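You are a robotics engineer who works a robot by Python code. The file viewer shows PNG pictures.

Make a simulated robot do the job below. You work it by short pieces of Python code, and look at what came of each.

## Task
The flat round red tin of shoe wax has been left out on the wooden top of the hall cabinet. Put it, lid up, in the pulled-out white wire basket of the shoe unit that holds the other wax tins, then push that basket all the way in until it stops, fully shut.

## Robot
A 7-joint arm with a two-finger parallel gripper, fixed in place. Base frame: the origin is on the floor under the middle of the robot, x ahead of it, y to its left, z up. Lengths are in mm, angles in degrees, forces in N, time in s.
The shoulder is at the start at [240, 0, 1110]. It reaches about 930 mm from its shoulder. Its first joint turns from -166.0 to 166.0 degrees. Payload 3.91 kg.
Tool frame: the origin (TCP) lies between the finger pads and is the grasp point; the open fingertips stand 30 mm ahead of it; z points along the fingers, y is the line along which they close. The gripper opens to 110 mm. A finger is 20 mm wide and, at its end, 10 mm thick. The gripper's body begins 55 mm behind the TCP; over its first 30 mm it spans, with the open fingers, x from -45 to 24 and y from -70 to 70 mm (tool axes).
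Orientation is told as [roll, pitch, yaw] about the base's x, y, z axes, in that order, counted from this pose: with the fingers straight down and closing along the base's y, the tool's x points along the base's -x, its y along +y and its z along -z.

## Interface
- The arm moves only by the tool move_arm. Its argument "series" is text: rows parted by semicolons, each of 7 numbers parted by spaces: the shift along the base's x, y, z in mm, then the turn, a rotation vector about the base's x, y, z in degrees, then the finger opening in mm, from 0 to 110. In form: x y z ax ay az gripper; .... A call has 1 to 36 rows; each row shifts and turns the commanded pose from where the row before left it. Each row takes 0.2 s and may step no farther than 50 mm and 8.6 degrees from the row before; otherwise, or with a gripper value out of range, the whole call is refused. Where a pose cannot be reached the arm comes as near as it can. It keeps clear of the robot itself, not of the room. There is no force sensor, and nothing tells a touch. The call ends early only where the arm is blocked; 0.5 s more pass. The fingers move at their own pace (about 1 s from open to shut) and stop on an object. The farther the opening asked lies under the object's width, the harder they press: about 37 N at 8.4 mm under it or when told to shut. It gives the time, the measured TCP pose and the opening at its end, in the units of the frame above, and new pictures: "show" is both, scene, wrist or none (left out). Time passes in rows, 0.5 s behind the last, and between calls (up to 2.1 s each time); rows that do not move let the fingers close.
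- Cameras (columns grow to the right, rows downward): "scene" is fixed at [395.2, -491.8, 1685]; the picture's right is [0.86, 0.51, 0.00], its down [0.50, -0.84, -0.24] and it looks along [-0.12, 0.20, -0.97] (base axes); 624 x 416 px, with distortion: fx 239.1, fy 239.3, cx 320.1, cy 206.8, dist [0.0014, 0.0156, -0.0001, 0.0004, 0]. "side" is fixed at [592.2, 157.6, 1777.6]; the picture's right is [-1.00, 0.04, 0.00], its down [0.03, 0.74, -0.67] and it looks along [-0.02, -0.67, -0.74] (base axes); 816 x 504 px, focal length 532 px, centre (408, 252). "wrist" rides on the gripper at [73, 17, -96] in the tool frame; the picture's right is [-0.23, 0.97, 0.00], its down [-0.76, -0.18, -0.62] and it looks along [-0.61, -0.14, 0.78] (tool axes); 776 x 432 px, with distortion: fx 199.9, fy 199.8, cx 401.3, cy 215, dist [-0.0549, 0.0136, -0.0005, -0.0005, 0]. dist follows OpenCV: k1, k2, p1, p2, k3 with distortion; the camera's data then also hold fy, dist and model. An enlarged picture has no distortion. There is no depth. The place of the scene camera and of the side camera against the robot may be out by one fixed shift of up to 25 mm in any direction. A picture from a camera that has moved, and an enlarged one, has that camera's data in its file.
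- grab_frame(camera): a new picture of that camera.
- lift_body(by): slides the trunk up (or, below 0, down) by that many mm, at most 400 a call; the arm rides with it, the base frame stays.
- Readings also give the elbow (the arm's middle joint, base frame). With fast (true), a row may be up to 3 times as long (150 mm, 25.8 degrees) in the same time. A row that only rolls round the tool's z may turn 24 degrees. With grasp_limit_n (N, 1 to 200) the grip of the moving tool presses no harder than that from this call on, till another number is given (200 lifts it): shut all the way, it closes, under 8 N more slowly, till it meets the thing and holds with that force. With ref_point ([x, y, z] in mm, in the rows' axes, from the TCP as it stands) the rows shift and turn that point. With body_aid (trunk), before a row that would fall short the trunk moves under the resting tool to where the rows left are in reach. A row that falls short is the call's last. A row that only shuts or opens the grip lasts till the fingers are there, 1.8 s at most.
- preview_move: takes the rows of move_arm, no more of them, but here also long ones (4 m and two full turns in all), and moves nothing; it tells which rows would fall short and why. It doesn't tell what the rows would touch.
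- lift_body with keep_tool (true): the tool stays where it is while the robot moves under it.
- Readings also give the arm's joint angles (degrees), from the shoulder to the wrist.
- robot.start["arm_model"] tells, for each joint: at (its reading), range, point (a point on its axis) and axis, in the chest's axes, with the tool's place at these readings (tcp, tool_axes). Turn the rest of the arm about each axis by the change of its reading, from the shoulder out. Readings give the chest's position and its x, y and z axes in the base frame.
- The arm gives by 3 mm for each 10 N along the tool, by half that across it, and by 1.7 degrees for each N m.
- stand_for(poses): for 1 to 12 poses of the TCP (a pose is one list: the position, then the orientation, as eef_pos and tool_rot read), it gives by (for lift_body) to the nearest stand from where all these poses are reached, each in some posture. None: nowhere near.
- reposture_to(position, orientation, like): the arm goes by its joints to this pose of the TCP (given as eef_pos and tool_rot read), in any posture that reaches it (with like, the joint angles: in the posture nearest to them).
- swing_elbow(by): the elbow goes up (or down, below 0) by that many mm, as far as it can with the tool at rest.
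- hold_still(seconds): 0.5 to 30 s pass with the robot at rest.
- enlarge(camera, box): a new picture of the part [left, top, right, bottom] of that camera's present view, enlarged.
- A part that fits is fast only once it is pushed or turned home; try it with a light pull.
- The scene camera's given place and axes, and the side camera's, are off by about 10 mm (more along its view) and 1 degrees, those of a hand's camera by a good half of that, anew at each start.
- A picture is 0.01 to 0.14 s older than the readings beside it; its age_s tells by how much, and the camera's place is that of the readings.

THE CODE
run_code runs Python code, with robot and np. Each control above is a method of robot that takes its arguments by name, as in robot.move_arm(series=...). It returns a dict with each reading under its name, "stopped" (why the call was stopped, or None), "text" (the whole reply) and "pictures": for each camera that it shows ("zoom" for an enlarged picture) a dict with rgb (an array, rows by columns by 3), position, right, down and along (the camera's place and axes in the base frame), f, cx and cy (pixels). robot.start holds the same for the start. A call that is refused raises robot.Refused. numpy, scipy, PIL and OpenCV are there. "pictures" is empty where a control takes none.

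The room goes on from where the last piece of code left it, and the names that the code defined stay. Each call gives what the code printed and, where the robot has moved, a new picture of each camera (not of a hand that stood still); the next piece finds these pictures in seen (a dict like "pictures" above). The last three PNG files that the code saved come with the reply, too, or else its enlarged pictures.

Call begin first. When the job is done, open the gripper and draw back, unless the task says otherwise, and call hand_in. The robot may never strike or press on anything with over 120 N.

Request:
begin()

```text
The code runs in /workdir/runs/start0.
clock: 0.0
eef_pos: [302.2, -297.9, 1255.1]
tool_rot: [0.0, -0.1, 0.0]
grip_width: 110.0
joint angles: [12.3, 115.2, 46.3, 111.6, 46.3, 115.1, 35.7]
elbow: [544.6, -91.4, 1281.7]
trunk travel left (down, up): [-625.0, 57.0]
chest position: [139.3, -1.2, 1109.9]
chest axes: [[1.0, 0.0, 0.0], [0.0, 1.0, 0.0], [0.0, 0.0, 1.0]]
at 0 s; pictures: scene, wrist, side
```

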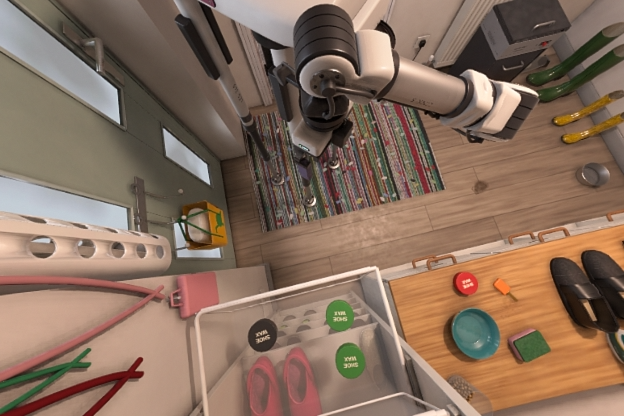

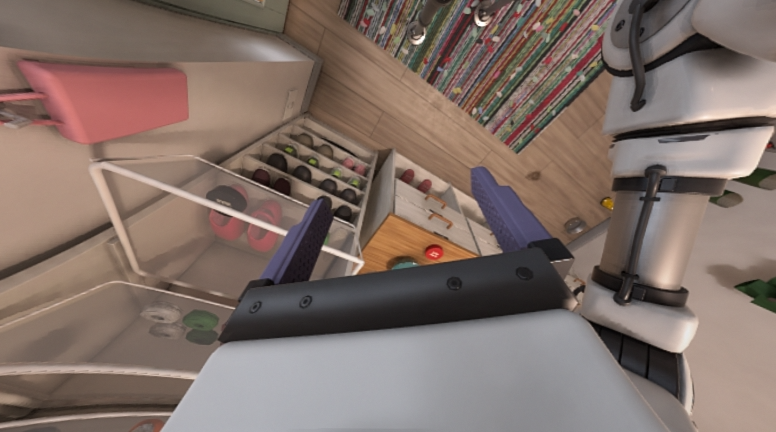

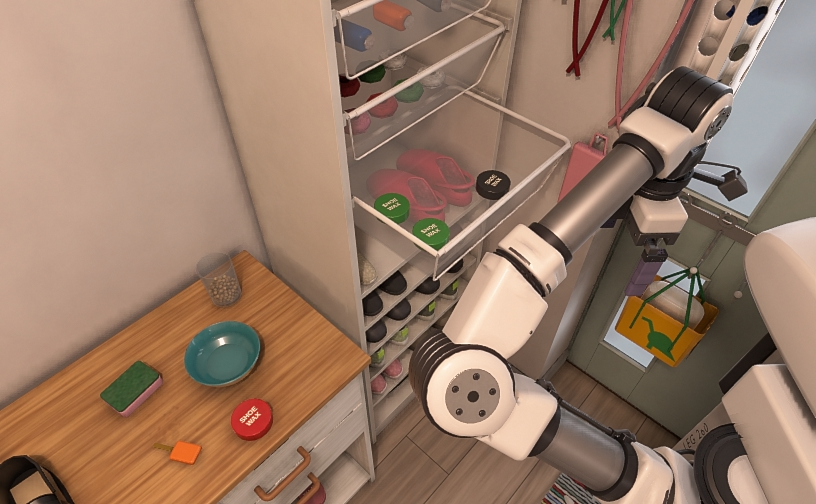

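```python
import json
print({k:(v if k not in('pictures',) else None) for k,v in robot.start.items()})
for c,p in robot.start['pictures'].items():
    print(c,{k:v for k,v in p.items() if k!='rgb'})
from PIL import Image
def save(p,name,s=1):
    im=Image.fromarray(np.asarray(p['rgb']).astype(np.uint8))
    if s!=1: im=im.resize((int(im.width*s),int(im.height*s)),Image.LANCZOS)
    im.save(name)
z1=robot.enlarge(camera='scene',box=[170,240,450,416])['pictures']['zoom']
z2=robot.enlarge(camera='side',box=[310,60,590,300])['pictures']['zoom']
z3=robot.enlarge(camera='side',box=[130,280,390,490])['pictures']['zoom']
for z in (z1,z2,z3): print(z['rgb'].shape,{k:v for k,v in z.items() if k!='rgb'})
```

```text
{'stopped': None, 'text': 'clock: 0.0\neef_pos: [302.2, -297.9, 1255.1]\ntool_rot: [0.0, -0.1, 0.0]\ngrip_width: 110.0\njoint angles: [12.3, 115.2, 46.3, 111.6, 46.3, 115.1, 35.7]\nelbow: [544.6, -91.4, 1281.7]\ntrunk travel left (down, up): [-625.0, 57.0]\nchest position: [139.3, -1.2, 1109.9]\nchest axes: [[1.0, 0.0, 0.0], [0.0, 1.0, 0.0], [0.0, 0.0, 1.0]]', 'clock': 0.0, 'eef_pos': [302.2, -297.9, 1255.1], 'tool_rot': [0.0, -0.1, 0.0], 'grip_width': 110.0, 'joint angles': [12.3, 115.2, 46.3, 111.6, 46.3, 115.1, 35.7], 'elbow': [544.6, -91.4, 1281.7], 'trunk travel left (down, up)': [-625.0, 57.0], 'chest position': [139.3, -1.2, 1109.9], 'chest axes': [[1.0, 0.0, 0.0], [0.0, 1.0, 0.0], [0.0, 0.0, 1.0]], 'pictures': None, 'arm_model': {'at': [12.27, 115.17, 46.34, 111.6, 46.31, 115.1, 35.7], 'range': [[-164.0, 164.0], [-66.0, 124.0], [-147.0, 147.0], [2.0, 147.0], [-164.0, 164.0], [-115.0, 115.0], [-172.0, 172.0]], 'point': [[100.0, 0.0, 100.0], [100.0, 0.0, 0.0], [195.5, -20.8, 45.9], [402.8, -92.0, 175.2], [341.4, -167.5, 246.1], [161.4, -296.9, 350.0], [161.3, -296.9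, 280.0]], 'axis': [[0.0, 0.0, -1.0], [-0.2126, -0.9771, 0.0], [0.8843, -0.1924, 0.4254], [0.1539, -0.7401, -0.6547], [-0.7354, -0.5283, 0.4244], [0.5835, -0.8121, 0.0], [-0.0001, -0.0001, -1.0]], 'slides': [False, False, False, False, False, False, False], 'tcp': [161.3, -296.9, 145.0], 'tool_axes': [[-1.0, 0.0, 0.0001], [0.0, 1.0, -0.0001], [-0.0001, -0.0001, -1.0]]}}
scene {'position': array([ 395.2, -491.8, 1685. ]), 'right': array([0.86  , 0.5104, 0.    ]), 'down': array([ 0.4959, -0.8355, -0.2366]), 'along': array([-0.1207,  0.2034, -0.9716]), 'f': 239.1, 'cx': 320.1, 'cy': 206.8, 'fy': 239.3, 'dist': array([ 0.0014,  0.0156, -0.0001,  0.0004,  0.    ]), 'model': 'radial', 'age_s': 0.044}
wrist {'position': array([ 227.6, -280.7, 1352. ]), 'right': array([ 2.277e-01,  9.737e-01, -1.000e-04]), 'down': array([ 0.7611, -0.1779,  0.6237]), 'along': array([ 0.6072, -0.1421, -0.7817]), 'f': 199.9, 'cx': 401.3, 'cy': 215.0, 'fy': 199.8, 'dist': array([-0.0549,  0.0136, -0.0005, -0.0005,  0.    ]), 'model': 'radial', 'age_s': 0.045}
side {'position': array([ 592.2,  157.6, 1777.6]), 'right': array([-0.9993,  0.0361,  0.    ]), 'down': array([ 0.0269,  0.7434, -0.6683]), 'along': array([-0.0241, -0.6679, -0.7439]), 'f': 531.8, 'cx': 408.0, 'cy': 252.0, 'age_s': 0.034}
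(414, 624, 3) {'position': array([ 395.2, -491.8, 1685. ]), 'right': array([0.86  , 0.5104, 0.    ]), 'down': array([ 0.4959, -0.8355, -0.2366]), 'along': array([-0.1207,  0.2034, -0.9716]), 'f': 534.3, 'cx': 334.5, 'cy': -53.9, 'age_s': 0.044}
(504, 816, 3) {'position': array([ 592.2,  157.6, 1777.6]), 'right': array([-0.9993,  0.0361,  0.    ]), 'down': array([ 0.0269,  0.7434, -0.6683]), 'along': array([-0.0241, -0.6679, -0.7439]), 'f': 1116.8, 'cx': 319.8, 'cy': 403.2, 'age_s': 0.034}
(504, 816, 3) {'position': array([ 592.2,  157.6, 1777.6]), 'right': array([-0.9993,  0.0361,  0.    ]), 'down': array([ 0.0269,  0.7434, -0.6683]), 'along': array([-0.0241, -0.6679, -0.7439]), 'f': 1276.4, 'cx': 763.2, 'cy': -67.2, 'age_s': 0.034}
at 0 s; pictures: 002_zoom.png, 003_zoom.png, 004_zoom.png
```

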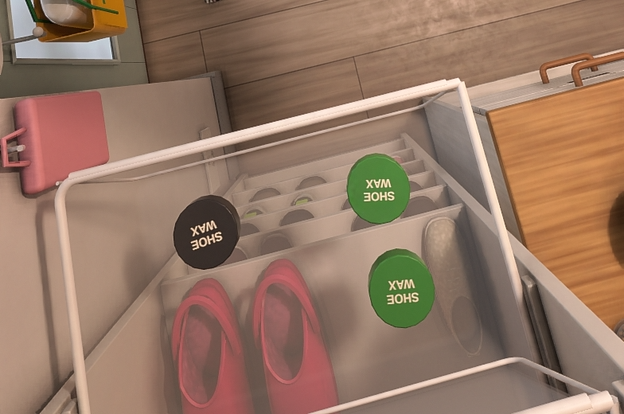

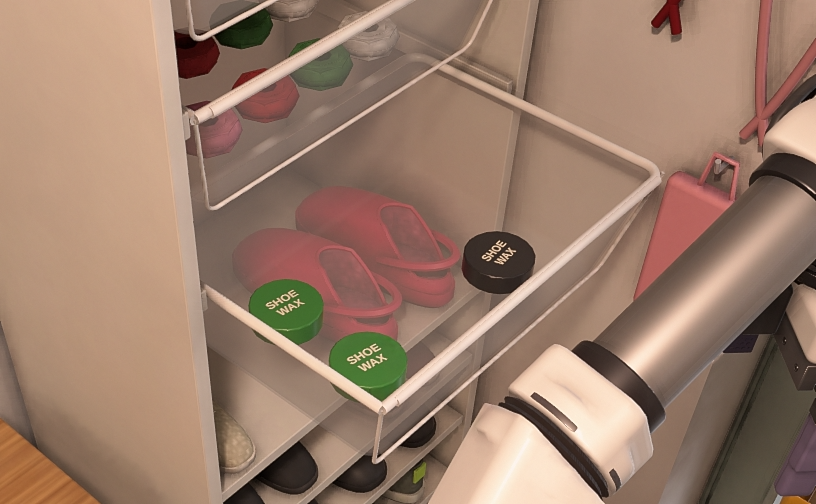

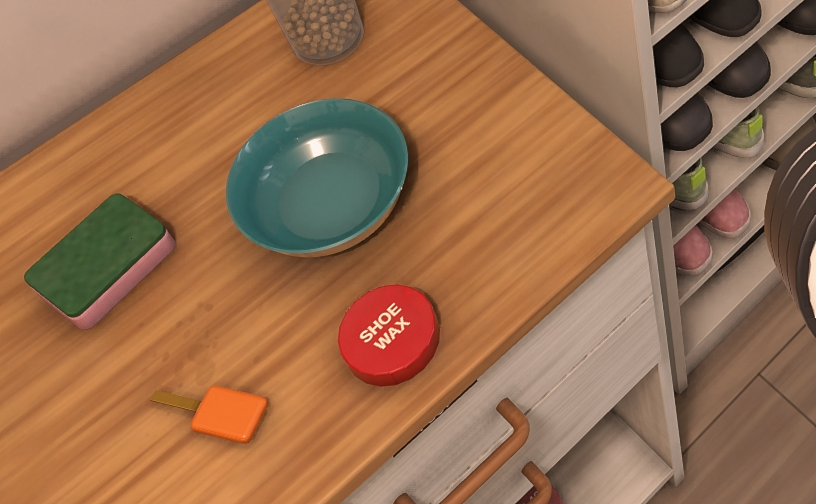

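```python
import cv2
from scipy.spatial.transform import Rotation as Rot
def ray(p,u,v):
    fx=p['f']; fy=p.get('fy',fx)
    if 'dist' in p and p['dist'] is not None:
        K=np.array([[fx,0,p['cx']],[0,fy,p['cy']],[0,0,1]],float)
        xy=cv2.undistortPointsIter(np.array([[[u,v]]],float),K,np.array(p['dist'],float),None,None,(cv2.TERM_CRITERIA_COUNT|cv2.TERM_CRITERIA_EPS,100,1e-9))[0,0]
    else: xy=np.array([(u-p['cx'])/fx,(v-p['cy'])/fy])
    d=xy[0]*np.array(p['right'])+xy[1]*np.array(p['down'])+np.array(p['along'])
    return np.array(p['position'],float),d/np.linalg.norm(d)
def tri(*obs):
    A=np.zeros((3,3));b=np.zeros(3);rs=[]
    for p,u,v in obs:
        o,d=ray(p,u,v);M=np.eye(3)-np.outer(d,d);A+=M;b+=M@o;rs.append((o,M))
    x=np.linalg.solve(A,b)
    return x.round(1),[round(float(np.linalg.norm(M@(x-o))),1) for o,M in rs]
def onz(p,u,v,z):
    o,d=ray(p,u,v);return (o+d*(z-o[2])/d[2]).round(1)
def proj(p,X):
    X=np.atleast_2d(np.array(X,float))-p['position']
    c=np.stack([X@p['right'],X@p['down'],X@p['along']],1)
    x=c[:,0]/c[:,2];y=c[:,1]/c[:,2]
    if 'dist' in p and p['dist'] is not None:
        k1,k2,p1,p2,k3=p['dist'];r2=x*x+y*y;f=1+k1*r2+k2*r2**2+k3*r2**3
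        x,y=x*f+2*p1*x*y+p2*(r2+2*x*x),y*f+p1*(r2+2*y*y)+2*p2*x*y
    return np.stack([x*p['f']+p['cx'],y*p.get('fy',p['f'])+p['cy']],1)
S0=robot.start['pictures']
sc,sd,wr=S0['scene'],S0['side'],S0['wrist']
print('red',tri((sc,466.5,283),(z3,388,330)), tri((sc,466.5,283),(z3,388,330),(wr,434,252)))
print('black',tri((z1,205,233),(z2,499,255)))
print('green front',tri((z1,378,190),(z2,367,359)))
print('green back',tri((z1,402,291),(z2,285,305)))
print('rim corner R',tri((z1,460,82),(z2,385,409)),tri((z1,460,82),(z2,385,409),(wr,362,264)))
print('rim corner L',tri((z1,65,183),(z2,658,176)),tri((z1,65,183),(z2,658,176),(wr,94,165)))
print('cab corner',tri((z1,487,112),(z3,674,186)))
print('bowl',tri((sc,476,333),(z3,317,177)))
```

```text
red (array([ 864.3, -287.6,  822.8]), [6.8, 6.8]) (array([ 865.9, -290.1,  815.3]), [7.4, 7.7, 4.2])
black (array([ 366.3, -717.2, 1021.7]), [9.4, 9.4])
green front (array([ 512.6, -579.3, 1013.7]), [8.5, 8.5])
green back (array([ 589. , -657.9, 1011.4]), [9.3, 9.3])
rim corner R (array([ 514.8, -431.3, 1110.6]), [4.2, 4.2]) (array([ 515.4, -429.3, 1110.8]), [4.7, 4.5, 3.1])
rim corner L (array([ 226.6, -715.2, 1121.2]), [6.6, 6.6]) (array([ 229.9, -714.4, 1115.5]), [11.2, 5.5, 11.6])
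cab corner (array([ 639.7, -418.9,  804.6]), [9.7, 9.7])
bowl (array([ 941.4, -419.1,  836.5]), [7.4, 7.4])
at 0 s; pictures: none, as the robot has not moved
```

```python
R0=np.diag([-1.,1.,-1.])
def Rtool(rpy): return Rot.from_euler('xyz',rpy,degrees=True).as_matrix()@R0
def rpy_of(R): return Rot.from_matrix(R@R0.T).as_euler('xyz',degrees=True)
state={'pos':np.array(robot.start['eef_pos'],float),'R':Rtool([0,0,0]),'g':110.,'last':robot.start}
def rows_to(pos,R=None,g=None,step=40,ang=7,frm=None):
    p0,Rc=(state['pos'],state['R']) if frm is None else frm
    R=Rc if R is None else R
    g=state['g'] if g is None else g
    d=np.array(pos,float)-p0
    rv=Rot.from_matrix(R@Rc.T).as_rotvec(degrees=True)
    n=max(1,int(np.ceil(max(np.linalg.norm(d)/step,np.linalg.norm(rv)/ang))))
    return [list(d/n)+list(rv/n)+[g]]*n
def ser(rows): return '; '.join(' '.join('%.3f'%x for x in r) for r in rows)
def brief(r):
    print({k:r.get(k) for k in ('clock','stopped','eef_pos','tool_rot','grip_width','joint angles','elbow','chest position')})
def go(pos,R=None,g=None,step=40,ang=7,show=None,**kw):
    rows=rows_to(pos,R,g,step,ang)
    for i in range(0,len(rows),36):
        a=dict(series=ser(rows[i:i+36]),**kw)
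        if show and i+36>=len(rows): a['show']=show
        r=robot.move_arm(**a)
        if r['stopped']: break
    state['last']=r
    if r['stopped']:
        print('STOPPED',r['text']); state['pos']=np.array(r['eef_pos'],float); state['R']=Rtool(r['tool_rot'])
    else:
        state['pos']=np.array(pos,float)
        if R is not None: state['R']=R
    if g is not None: state['g']=g
    brief(r); return r
def prev(pos,R=None):
    r=robot.preview_move(series=ser(rows_to(pos,R,step=45,ang=8))); print(r['text'])
A=np.array([1,1,0])/2**.5; N=np.array([1,-1,0])/2**.5
def an(X): X=np.array(X,float); return np.array([X@A,X@N,X[2]]).round(1)
def xyz(a,n,z): return a*A+n*N+np.array([0,0,z])
print('upper basket low corner',an(tri((z1,520,358),(z2,212,209))[0]))
for X in [(515,-430,1110),(228,-715,1118),(640,-419,805),(865,-289,818),(366,-717,1022),(512,-579,1014),(589,-658,1011)]: print(X,an(X))
prev([560,-300,1255],Rtool([0,0,-45]))
prev([790,-230,1050],Rtool([0,0,-45]))
print(robot.stand_for(poses=[[865,-289,810,0,0,-45],[480,-690,1020,0,0,-45],[480,-690,1200,0,0,-45]])['text'])
```

```text
upper basket low corner [  28.3  893.9 1169.7]
(515, -430, 1110) [  60.1  668.2 1110. ]
(228, -715, 1118) [-344.4  666.8 1118. ]
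(640, -419, 805) [156.3 748.8 805. ]
(865, -289, 818) [407.3 816.  818. ]
(366, -717, 1022) [-248.2  765.8 1022. ]
(512, -579, 1014) [ -47.4  771.5 1014. ]
(589, -658, 1011) [ -48.8  881.8 1011. ]
every row is in reach
every row is in reach
by: None
at 0 s; pictures: scene, wrist, side
```

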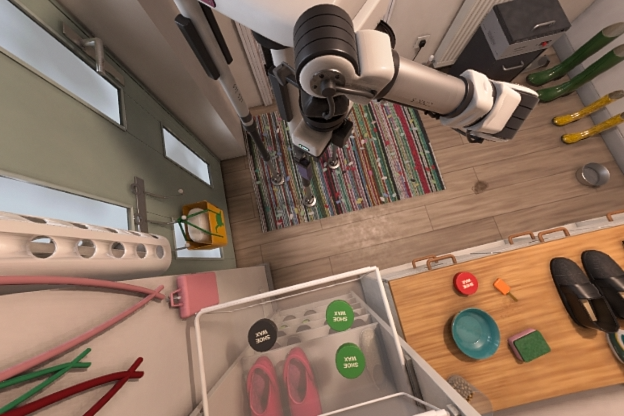

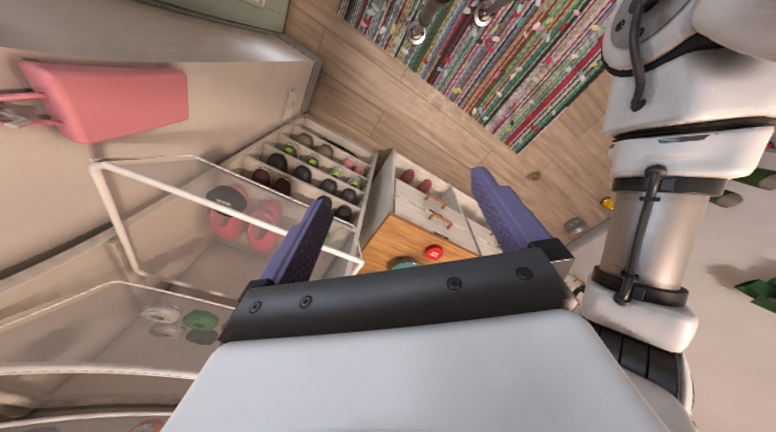

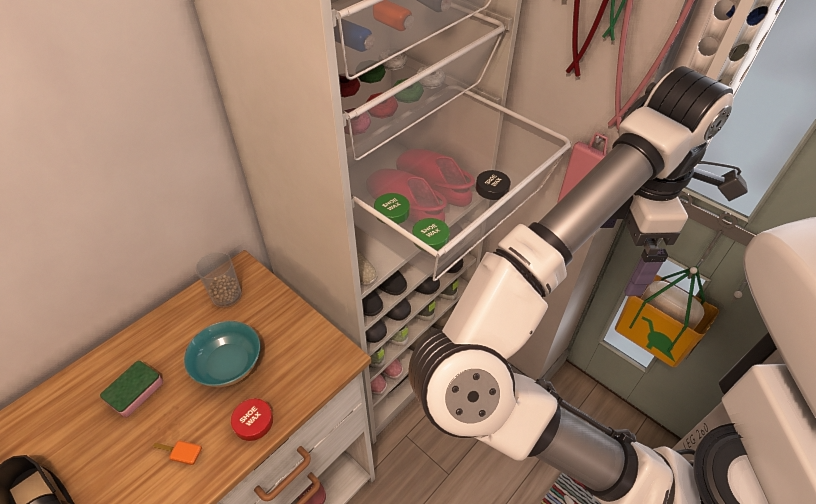

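```python
for P in ([865,-289,810,0,0,-45],[865,-289,810,0,0,0],[865,-289,900,0,0,-45],[480,-690,1020,0,0,-45],[480,-690,1200,0,0,-45],[442,-654,1010,0,0,-45],[442,-654,1180,0,0,-45],[442,-654,1180,0,-15,-45]):
    print(P,robot.stand_for(poses=[P])['text'])
prev([865,-289,810],Rtool([0,0,-45]))
prev([442,-654,1180],Rtool([0,0,-45]))
```

```text
[865, -289, 810, 0, 0, -45] by: None
[865, -289, 810, 0, 0, 0] by: None
[865, -289, 900, 0, 0, -45] by: None
[480, -690, 1020, 0, 0, -45] by: None
[480, -690, 1200, 0, 0, -45] by: None
[442, -654, 1010, 0, 0, -45] by: None
[442, -654, 1180, 0, 0, -45] by: None
[442, -654, 1180, 0, -15, -45] by: None
would fall short: row 16 (row 16: joint 7 at its end (1 is at the shoulder); short by 19.0 mm and 1.0 degrees; another posture of the arm reaches the last pose; with body_aid the robot looks for a place from which the rows are in reach)
would fall short: row 9 (row 9: the arm is stretched; short by 16.0 mm and 2.0 degrees; the last pose is in reach with the trunk moved by 50.0 mm; with body_aid the robot looks for a place from which the rows are in reach)
at 0 s; pictures: scene, wrist, side
```

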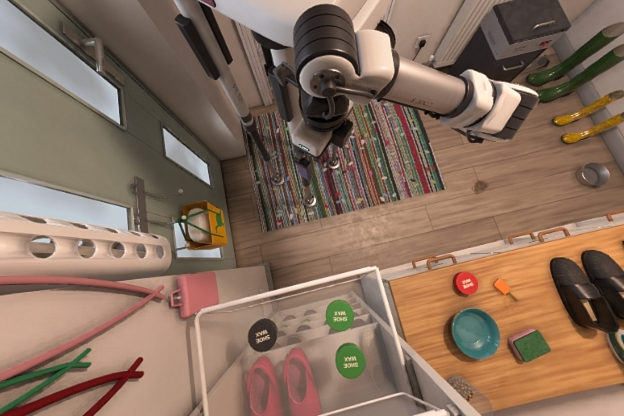

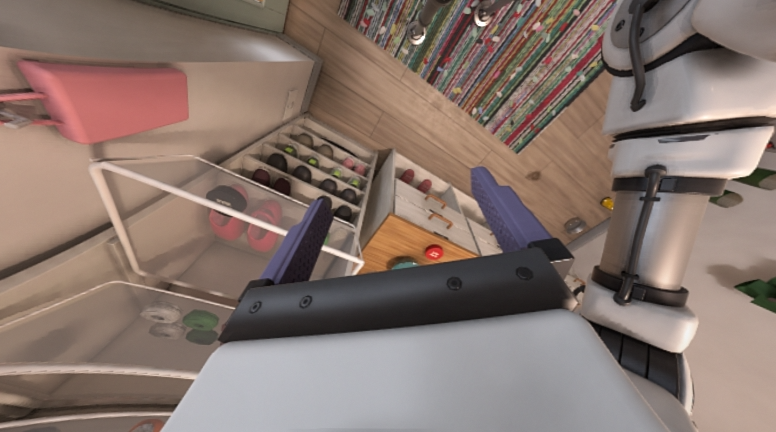

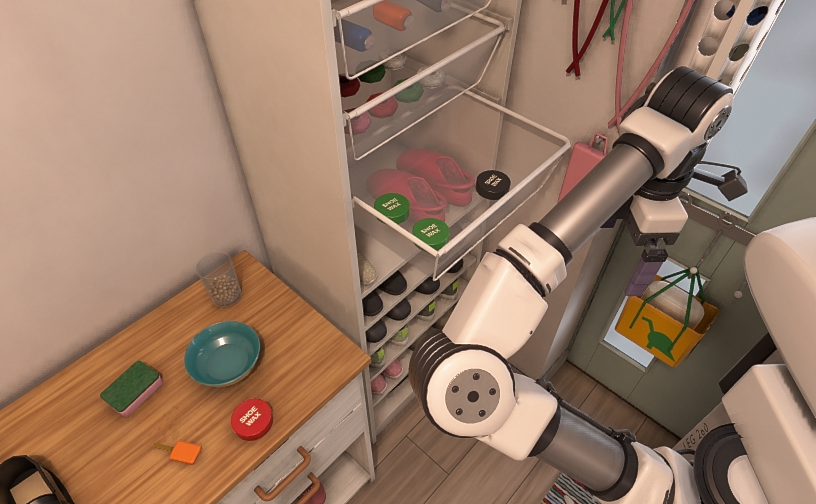

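```python
from scipy.optimize import least_squares
AM=robot.start['arm_model']
q0=np.array(AM['at']);PT=np.array(AM['point']);AX=np.array(AM['axis']);AX/=np.linalg.norm(AX,axis=1)[:,None]
RNG=np.array(AM['range']);TA=np.array(AM['tool_axes']).T
CH=np.array(robot.start['chest position'])
def fk(q,ch=CH):
    R=np.eye(3);t=np.zeros(3);pts=[]
    for i in range(7):
        pts.append(R@PT[i]+t+ch)
        Ri=Rot.from_rotvec(AX[i]*np.radians(q[i]-q0[i])).as_matrix()
        t=t+R@(PT[i]-Ri@PT[i]);R=R@Ri
    return R@np.array(AM['tcp'])+t+ch,R@TA,np.array(pts)
def ik(pos,R,qs,ch=CH,w=0.02):
    def f(q):
        p,Rq,_=fk(q,ch)
        return np.r_[p-pos,Rot.from_matrix(Rq@R.T).as_rotvec(degrees=True)*5,w*(q-qs)]
    s=least_squares(f,np.clip(qs,RNG[:,0]+.1,RNG[:,1]-.1),bounds=(RNG[:,0],RNG[:,1]))
    return s.x,np.linalg.norm(s.fun[:6])
print(fk(np.zeros(7)))
np.set_printoptions(suppress=True,precision=1,linewidth=160)
rng=np.random.default_rng(0)
for pos,R in [([865,-289,810],Rtool([0,0,-45])),([442,-654,1010],Rtool([0,0,-45]))]:
    print(pos)
    for k in range(10):
        q,e=ik(np.array(pos),R,rng.uniform(RNG[:,0],RNG[:,1])*.6)
        if e<2: print(q,fk(q)[2][3])
```

```text
(array([239.37706845,  -1.18909475, 184.94330377]), array([[-9.99999979e-01, -1.22324640e-04,  1.92302714e-04],
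       [-1.22348229e-04,  9.99999995e-01, -7.06552719e-05],
       [-1.92294067e-04, -7.06787957e-05, -9.99999989e-01]]), array([[ 2.39300000e+02, -1.20000000e+00,  1.20990000e+03],
       [ 2.39300000e+02, -1.20000000e+00,  1.10990000e+03],
       [ 2.39272905e+02, -1.22037830e+00,  1.00191991e+03],
       [ 2.74599135e+02, -1.16969340e+00,  7.49901513e+02],
       [ 2.39364178e+02, -1.18061396e+00,  6.34768903e+02],
       [ 2.39395594e+02, -1.24805724e+00,  3.89943324e+02],
       [ 2.39337609e+02, -1.19305794e+00,  3.19943298e+02]]))
[865, -289, 810]
[ 46.4  79.  -83.4  43.2  77.7 -86.4  41.6] [ 508.9 -233.4 1044.9]
[  3.4  86.5 102.6  43.3 -96.8 -78.9  -1.4] [ 595.5  -56.9 1080.4]
[  5.9  70.4  59.8  43.3 -54.7 -94.7   2.6] [ 579.4  -67.3 1006. ]
[  4.9  72.4  65.7  43.2 -60.4 -92.8   1.4] [ 582.9  -62.8 1014.9]
[  4.9  72.4  65.7  43.3 -60.5 -92.8   1.4] [ 582.9  -62.7 1014.9]
[  45.9   76.   -75.7   43.3 -109.9   89.3 -139.2] [ 508.5 -229.6 1031.1]
[  46.6   81.1  -89.    43.3  -96.8   84.3 -138. ] [ 509.4 -235.4 1055.1]
[  43.3   93.4 -121.2   43.3  -63.9   71.8 -140.1] [ 522.4 -226.4 1112.8]
[  26.7   60.6   -5.3   43.2    4.8 -103.7   22.1] [ 536.5 -146.8  963.8]
[442, -654, 1010]
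[  87.8   81.8  -42.    45.3   47.  -115.   -11.2] [ 276.4 -360.1 1084.7]
[  87.9   81.8  -42.    45.3   47.  -115.   -11.2] [ 276.4 -360.1 1084.7]
[  87.9   81.8  -42.1   45.3 -133.   115.   168.8] [ 276.2 -360.2 1084.6]
[ 50.4  94.1  77.   45.4  96.3 102.1 129.4] [ 441.3 -299.4 1143.3]
[ 50.5  93.7  76.2  45.4  97.1 102.4 129.5] [ 441.1 -299.7 1141.9]
[  90.    84.   -49.7   45.3   55.2 -112.6   -9.1] [ 266.1 -361.6 1095.2]
[  57.7   81.8   42.    45.3  -46.9 -115.   -44.3] [ 412.  -318.  1084.7]
at 0 s; pictures: none, as the robot has not moved
```

```python
P=xyz(-110,600,1255); prev(P,Rtool([0,0,-45]))
r=go(P,Rtool([0,0,-45]),show='both')
W1=r['pictures']['wrist']
```

```text
every row is in reach
{'clock': 1.9, 'stopped': None, 'eef_pos': [346.1, -501.2, 1255.2], 'tool_rot': [-0.2, 0.1, -45.2], 'grip_width': 110.0, 'joint angles': [35.2, 118.5, 69.7, 73.2, 65.7, 115.4, 105.8], 'elbow': [476.2, -204.6, 1293.1], 'chest position': [139.4, -1.1, 1110.3]}
at 2 s; pictures: scene, wrist, side
```

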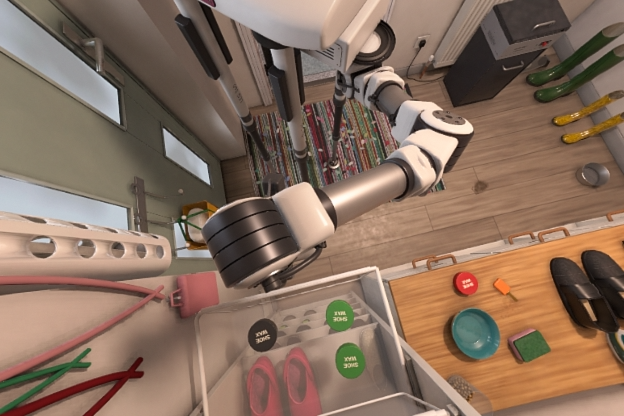

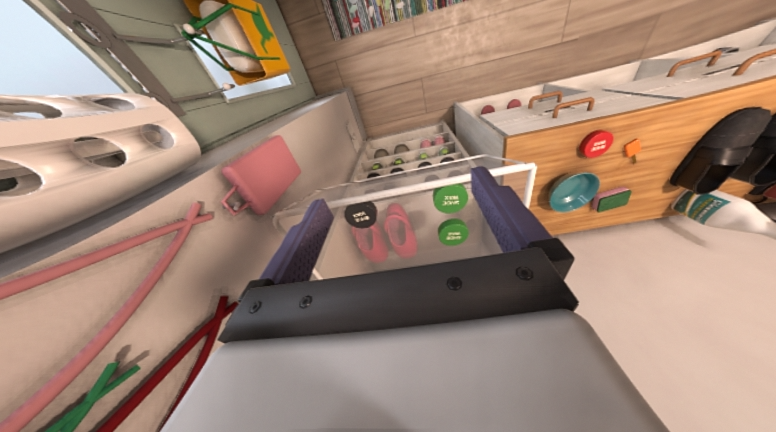

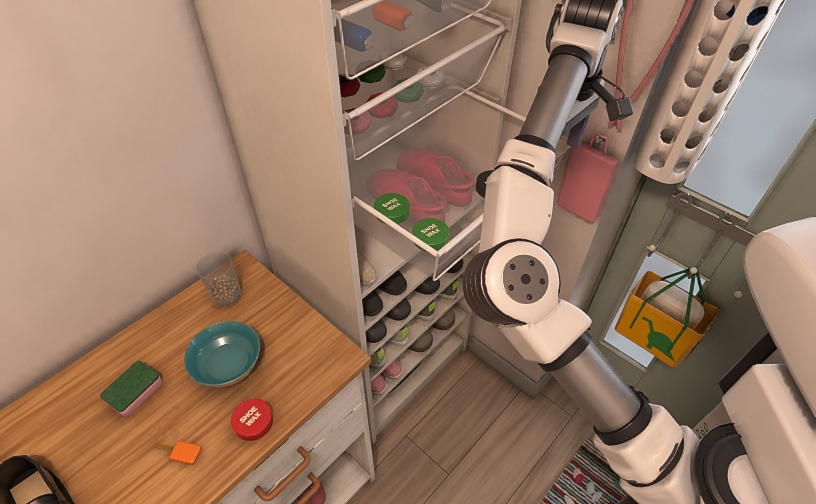

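```python
Z1=robot.enlarge(camera='wrist',box=[265,130,545,290])['pictures']['zoom']
Z1b=robot.enlarge(camera='wrist',box=[480,90,680,220])['pictures']['zoom']
P=xyz(-130,720,1210); prev(P,Rtool([0,0,-45]))
P=xyz(-130,680,1210); prev(P,Rtool([0,0,-45]))
```

```text
every row is in reach
every row is in reach
at 2 s; pictures: scene, wrist, side, 023_zoom.png, 024_zoom.png
```

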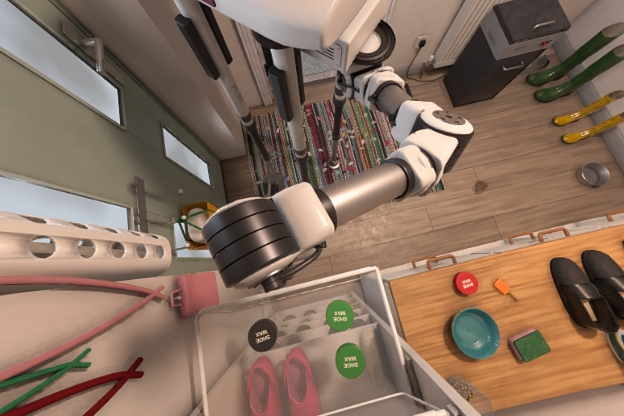

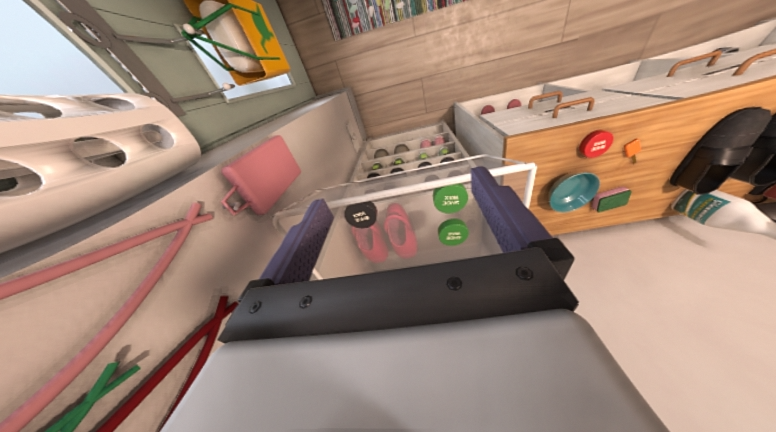

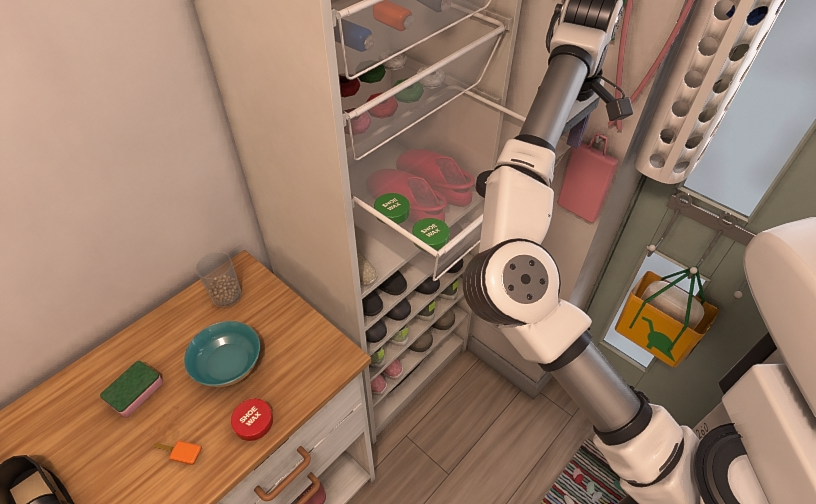

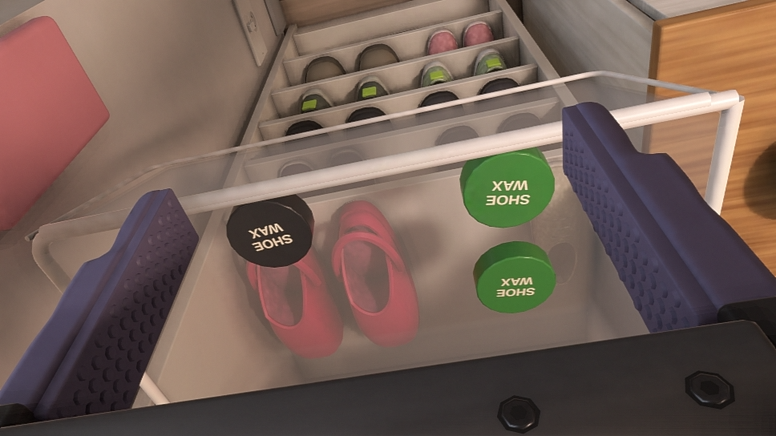

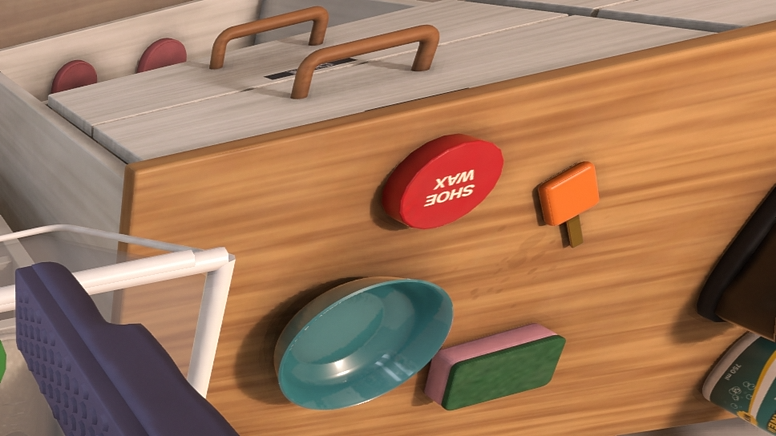

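```python
r=go(xyz(-140,720,1200),Rtool([0,0,-45]),show='both')
W2=r['pictures']['wrist']
Z2=robot.enlarge(camera='wrist',box=[220,50,620,280])['pictures']['zoom']
```

```text
{'clock': 3.2, 'stopped': None, 'eef_pos': [409.1, -606.2, 1200.4], 'tool_rot': [-0.3, 0.3, -45.0], 'grip_width': 110.0, 'joint angles': [50.5, 113.8, 81.6, 43.2, 78.5, 112.6, 127.1], 'elbow': [419.5, -271.4, 1261.9], 'chest position': [139.3, -1.0, 1110.3]}
at 3 s; pictures: scene, wrist, side, 029_zoom.png
```

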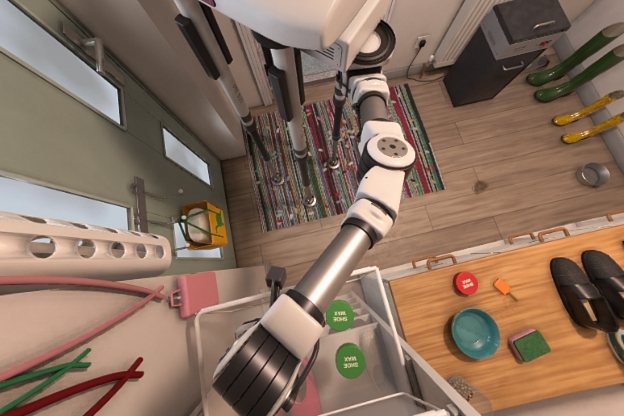

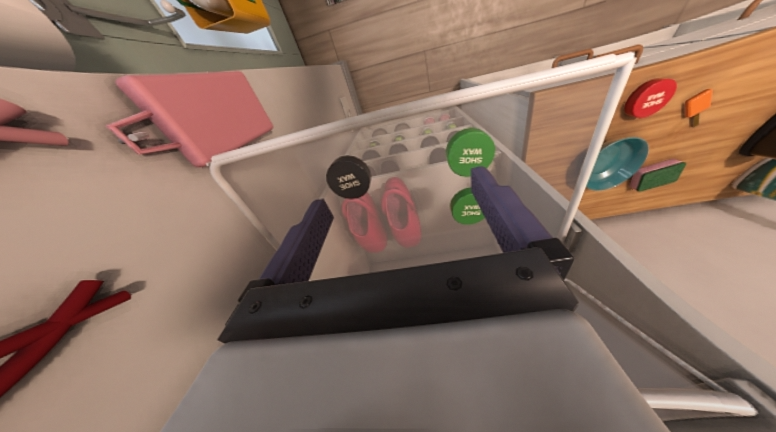

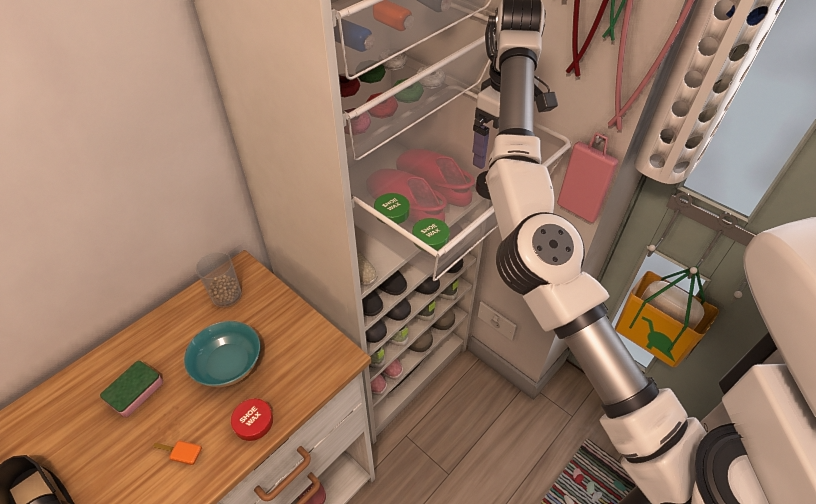

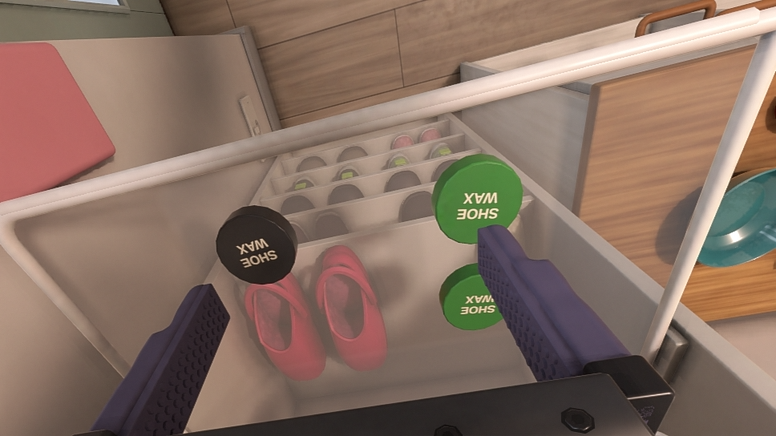

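```python
Z2b=robot.enlarge(camera='wrist',box=[540,30,740,160])['pictures']['zoom']
r=go(xyz(0,620,1220),Rtool([0,0,-35]),show='both')
W3=r['pictures']['wrist']
Z3=robot.enlarge(camera='wrist',box=[200,80,560,290])['pictures']['zoom']
prev(xyz(330,680,1180),Rtool([0,0,-15]))
```

```text
{'clock': 4.7, 'stopped': None, 'eef_pos': [436.8, -436.9, 1221.4], 'tool_rot': [-0.2, -0.3, -35.2], 'grip_width': 110.0, 'joint angles': [17.2, 114.7, 66.7, 86.3, 65.0, 112.6, 101.4], 'elbow': [538.5, -122.5, 1276.1], 'chest position': [139.2, -1.4, 1110.3]}
every row is in reach
at 5 s; pictures: scene, wrist, side, 031_zoom.png, 033_zoom.png
```

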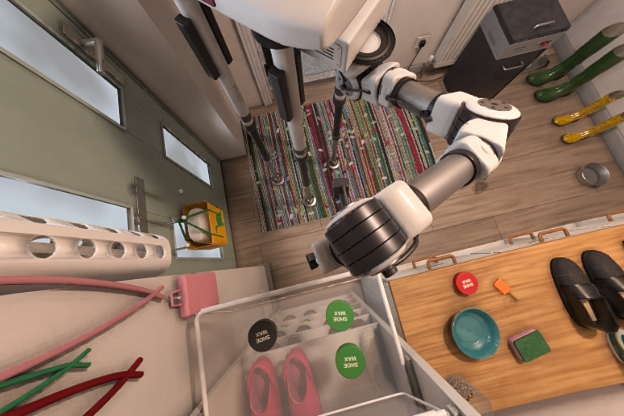

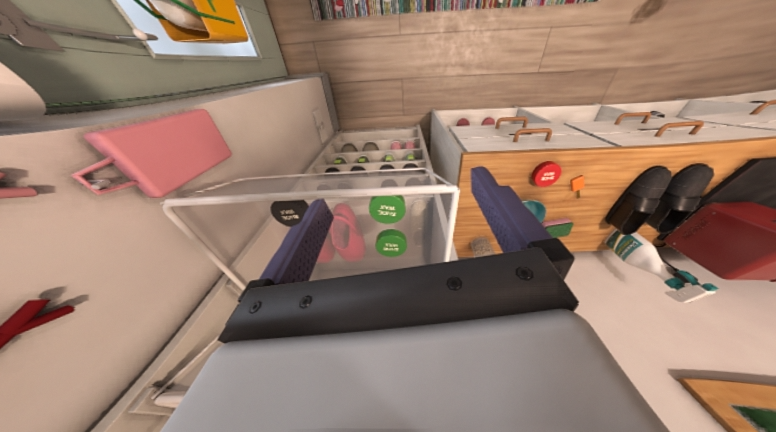

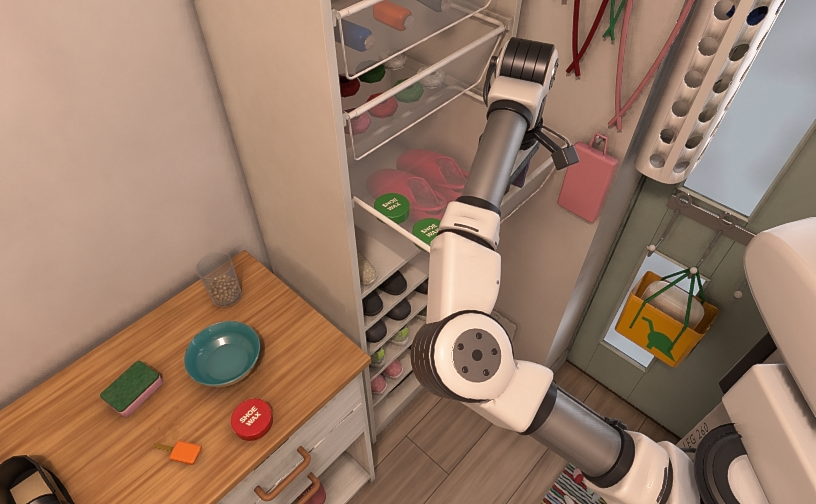

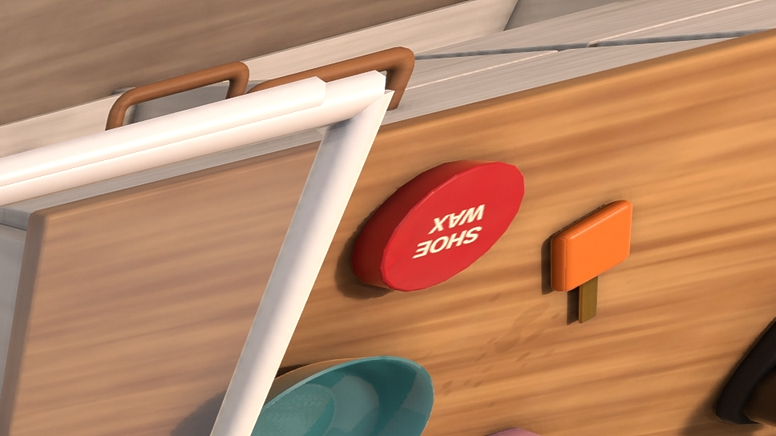

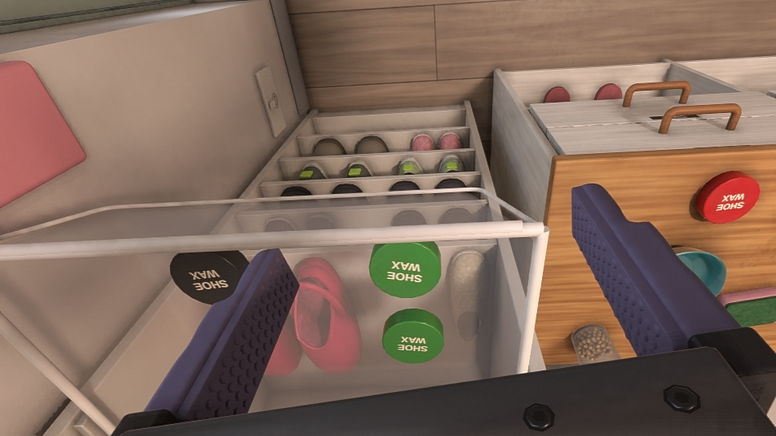

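```python
r=go(xyz(330,680,1180),Rtool([0,0,-15]))
prev(xyz(390,770,980),Rtool([0,0,-15]))
r=go(xyz(390,770,980),Rtool([0,0,-15]),show='both')
W4=r['pictures']['wrist']
Z4=robot.enlarge(camera='wrist',box=[200,80,560,290])['pictures']['zoom']
```

```text
{'clock': 6.9, 'stopped': None, 'eef_pos': [713.1, -245.8, 1179.8], 'tool_rot': [-0.1, 0.3, -15.1], 'grip_width': 110.0, 'joint angles': [-15.6, 111.1, 72.3, 79.0, 71.0, 110.4, 124.9], 'elbow': [570.6, 60.5, 1251.0], 'chest position': [138.7, -0.0, 1109.0]}
every row is in reach
{'clock': 8.6, 'stopped': None, 'eef_pos': [818.5, -267.5, 980.2], 'tool_rot': [0.0, 0.3, -15.2], 'grip_width': 110.0, 'joint angles': [-8.1, 96.0, 86.7, 65.5, 85.6, 95.6, 137.4], 'elbow': [599.3, 12.6, 1149.2], 'chest position': [138.7, 0.1, 1109.0]}
at 9 s; pictures: scene, wrist, side, 039_zoom.png
```

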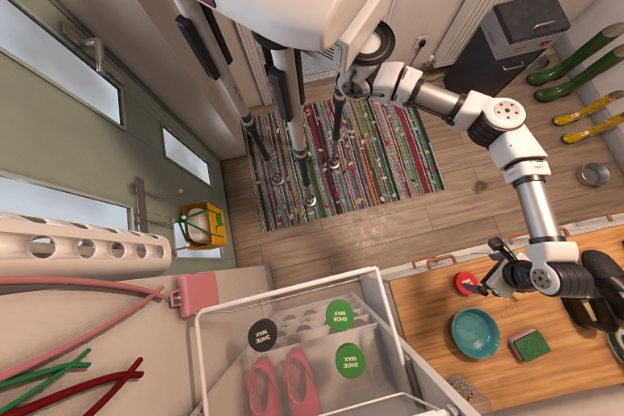

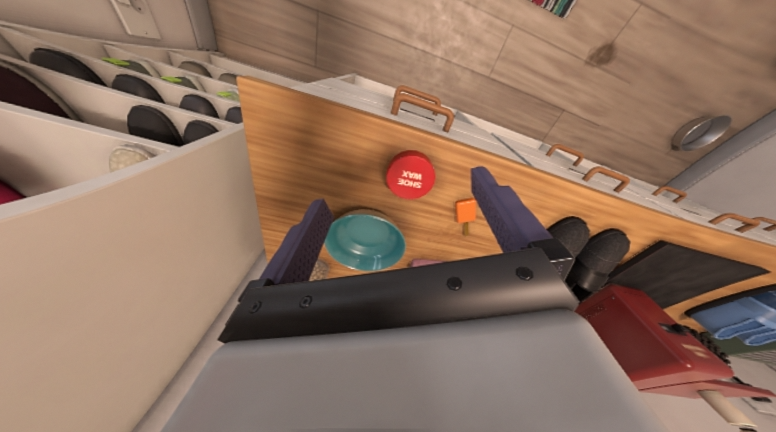

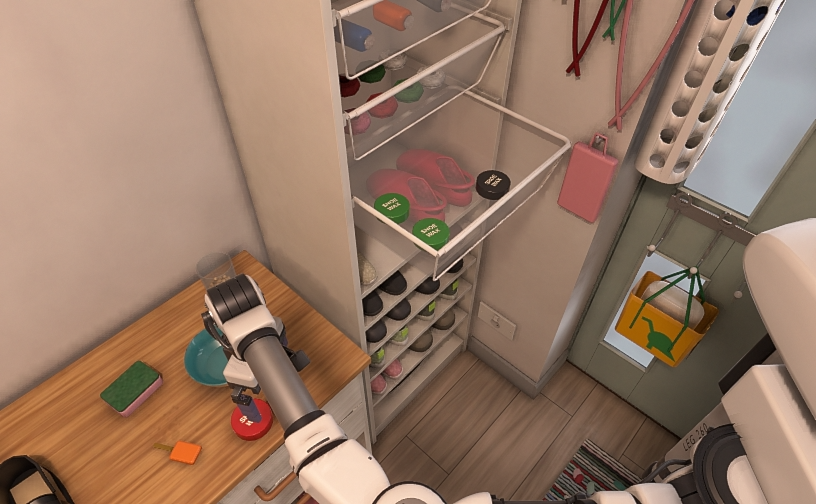

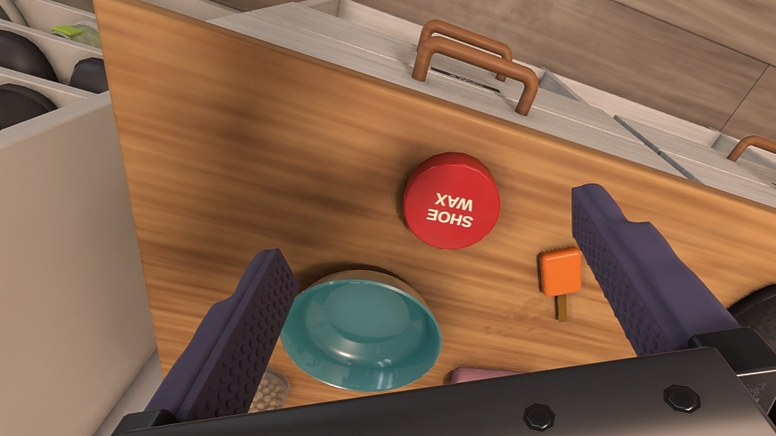

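```python
r=go(xyz(400,800,920),Rtool([0,0,35]),show='wrist')
W5=r['pictures']['wrist']
Z5=robot.enlarge(camera='wrist',box=[200,80,560,290])['pictures']['zoom']
r=go(xyz(405,740,890),Rtool([0,0,-35]),show='wrist')
W6=r['pictures']['wrist']
Z6=robot.enlarge(camera='wrist',box=[200,80,560,290])['pictures']['zoom']
```

```text
{'clock': 10.5, 'stopped': None, 'eef_pos': [846.0, -283.5, 919.6], 'tool_rot': [0.1, 0.1, 35.0], 'grip_width': 110.0, 'joint angles': [-2.7, 91.9, 90.7, 55.4, 87.9, 90.6, 92.4], 'elbow': [600.2, -18.5, 1121.7], 'chest position': [138.8, 0.1, 1108.9]}
{'clock': 13.2, 'stopped': None, 'eef_pos': [808.7, -236.7, 890.3], 'tool_rot': [0.2, -0.2, -35.3], 'grip_width': 110.0, 'joint angles': [-14.8, 90.1, 92.3, 74.7, 89.6, 87.7, 155.3], 'elbow': [594.0, 56.1, 1108.5], 'chest position': [138.8, 0.2, 1108.9]}
at 13 s; pictures: scene, wrist, side, 042_zoom.png, 044_zoom.png
```

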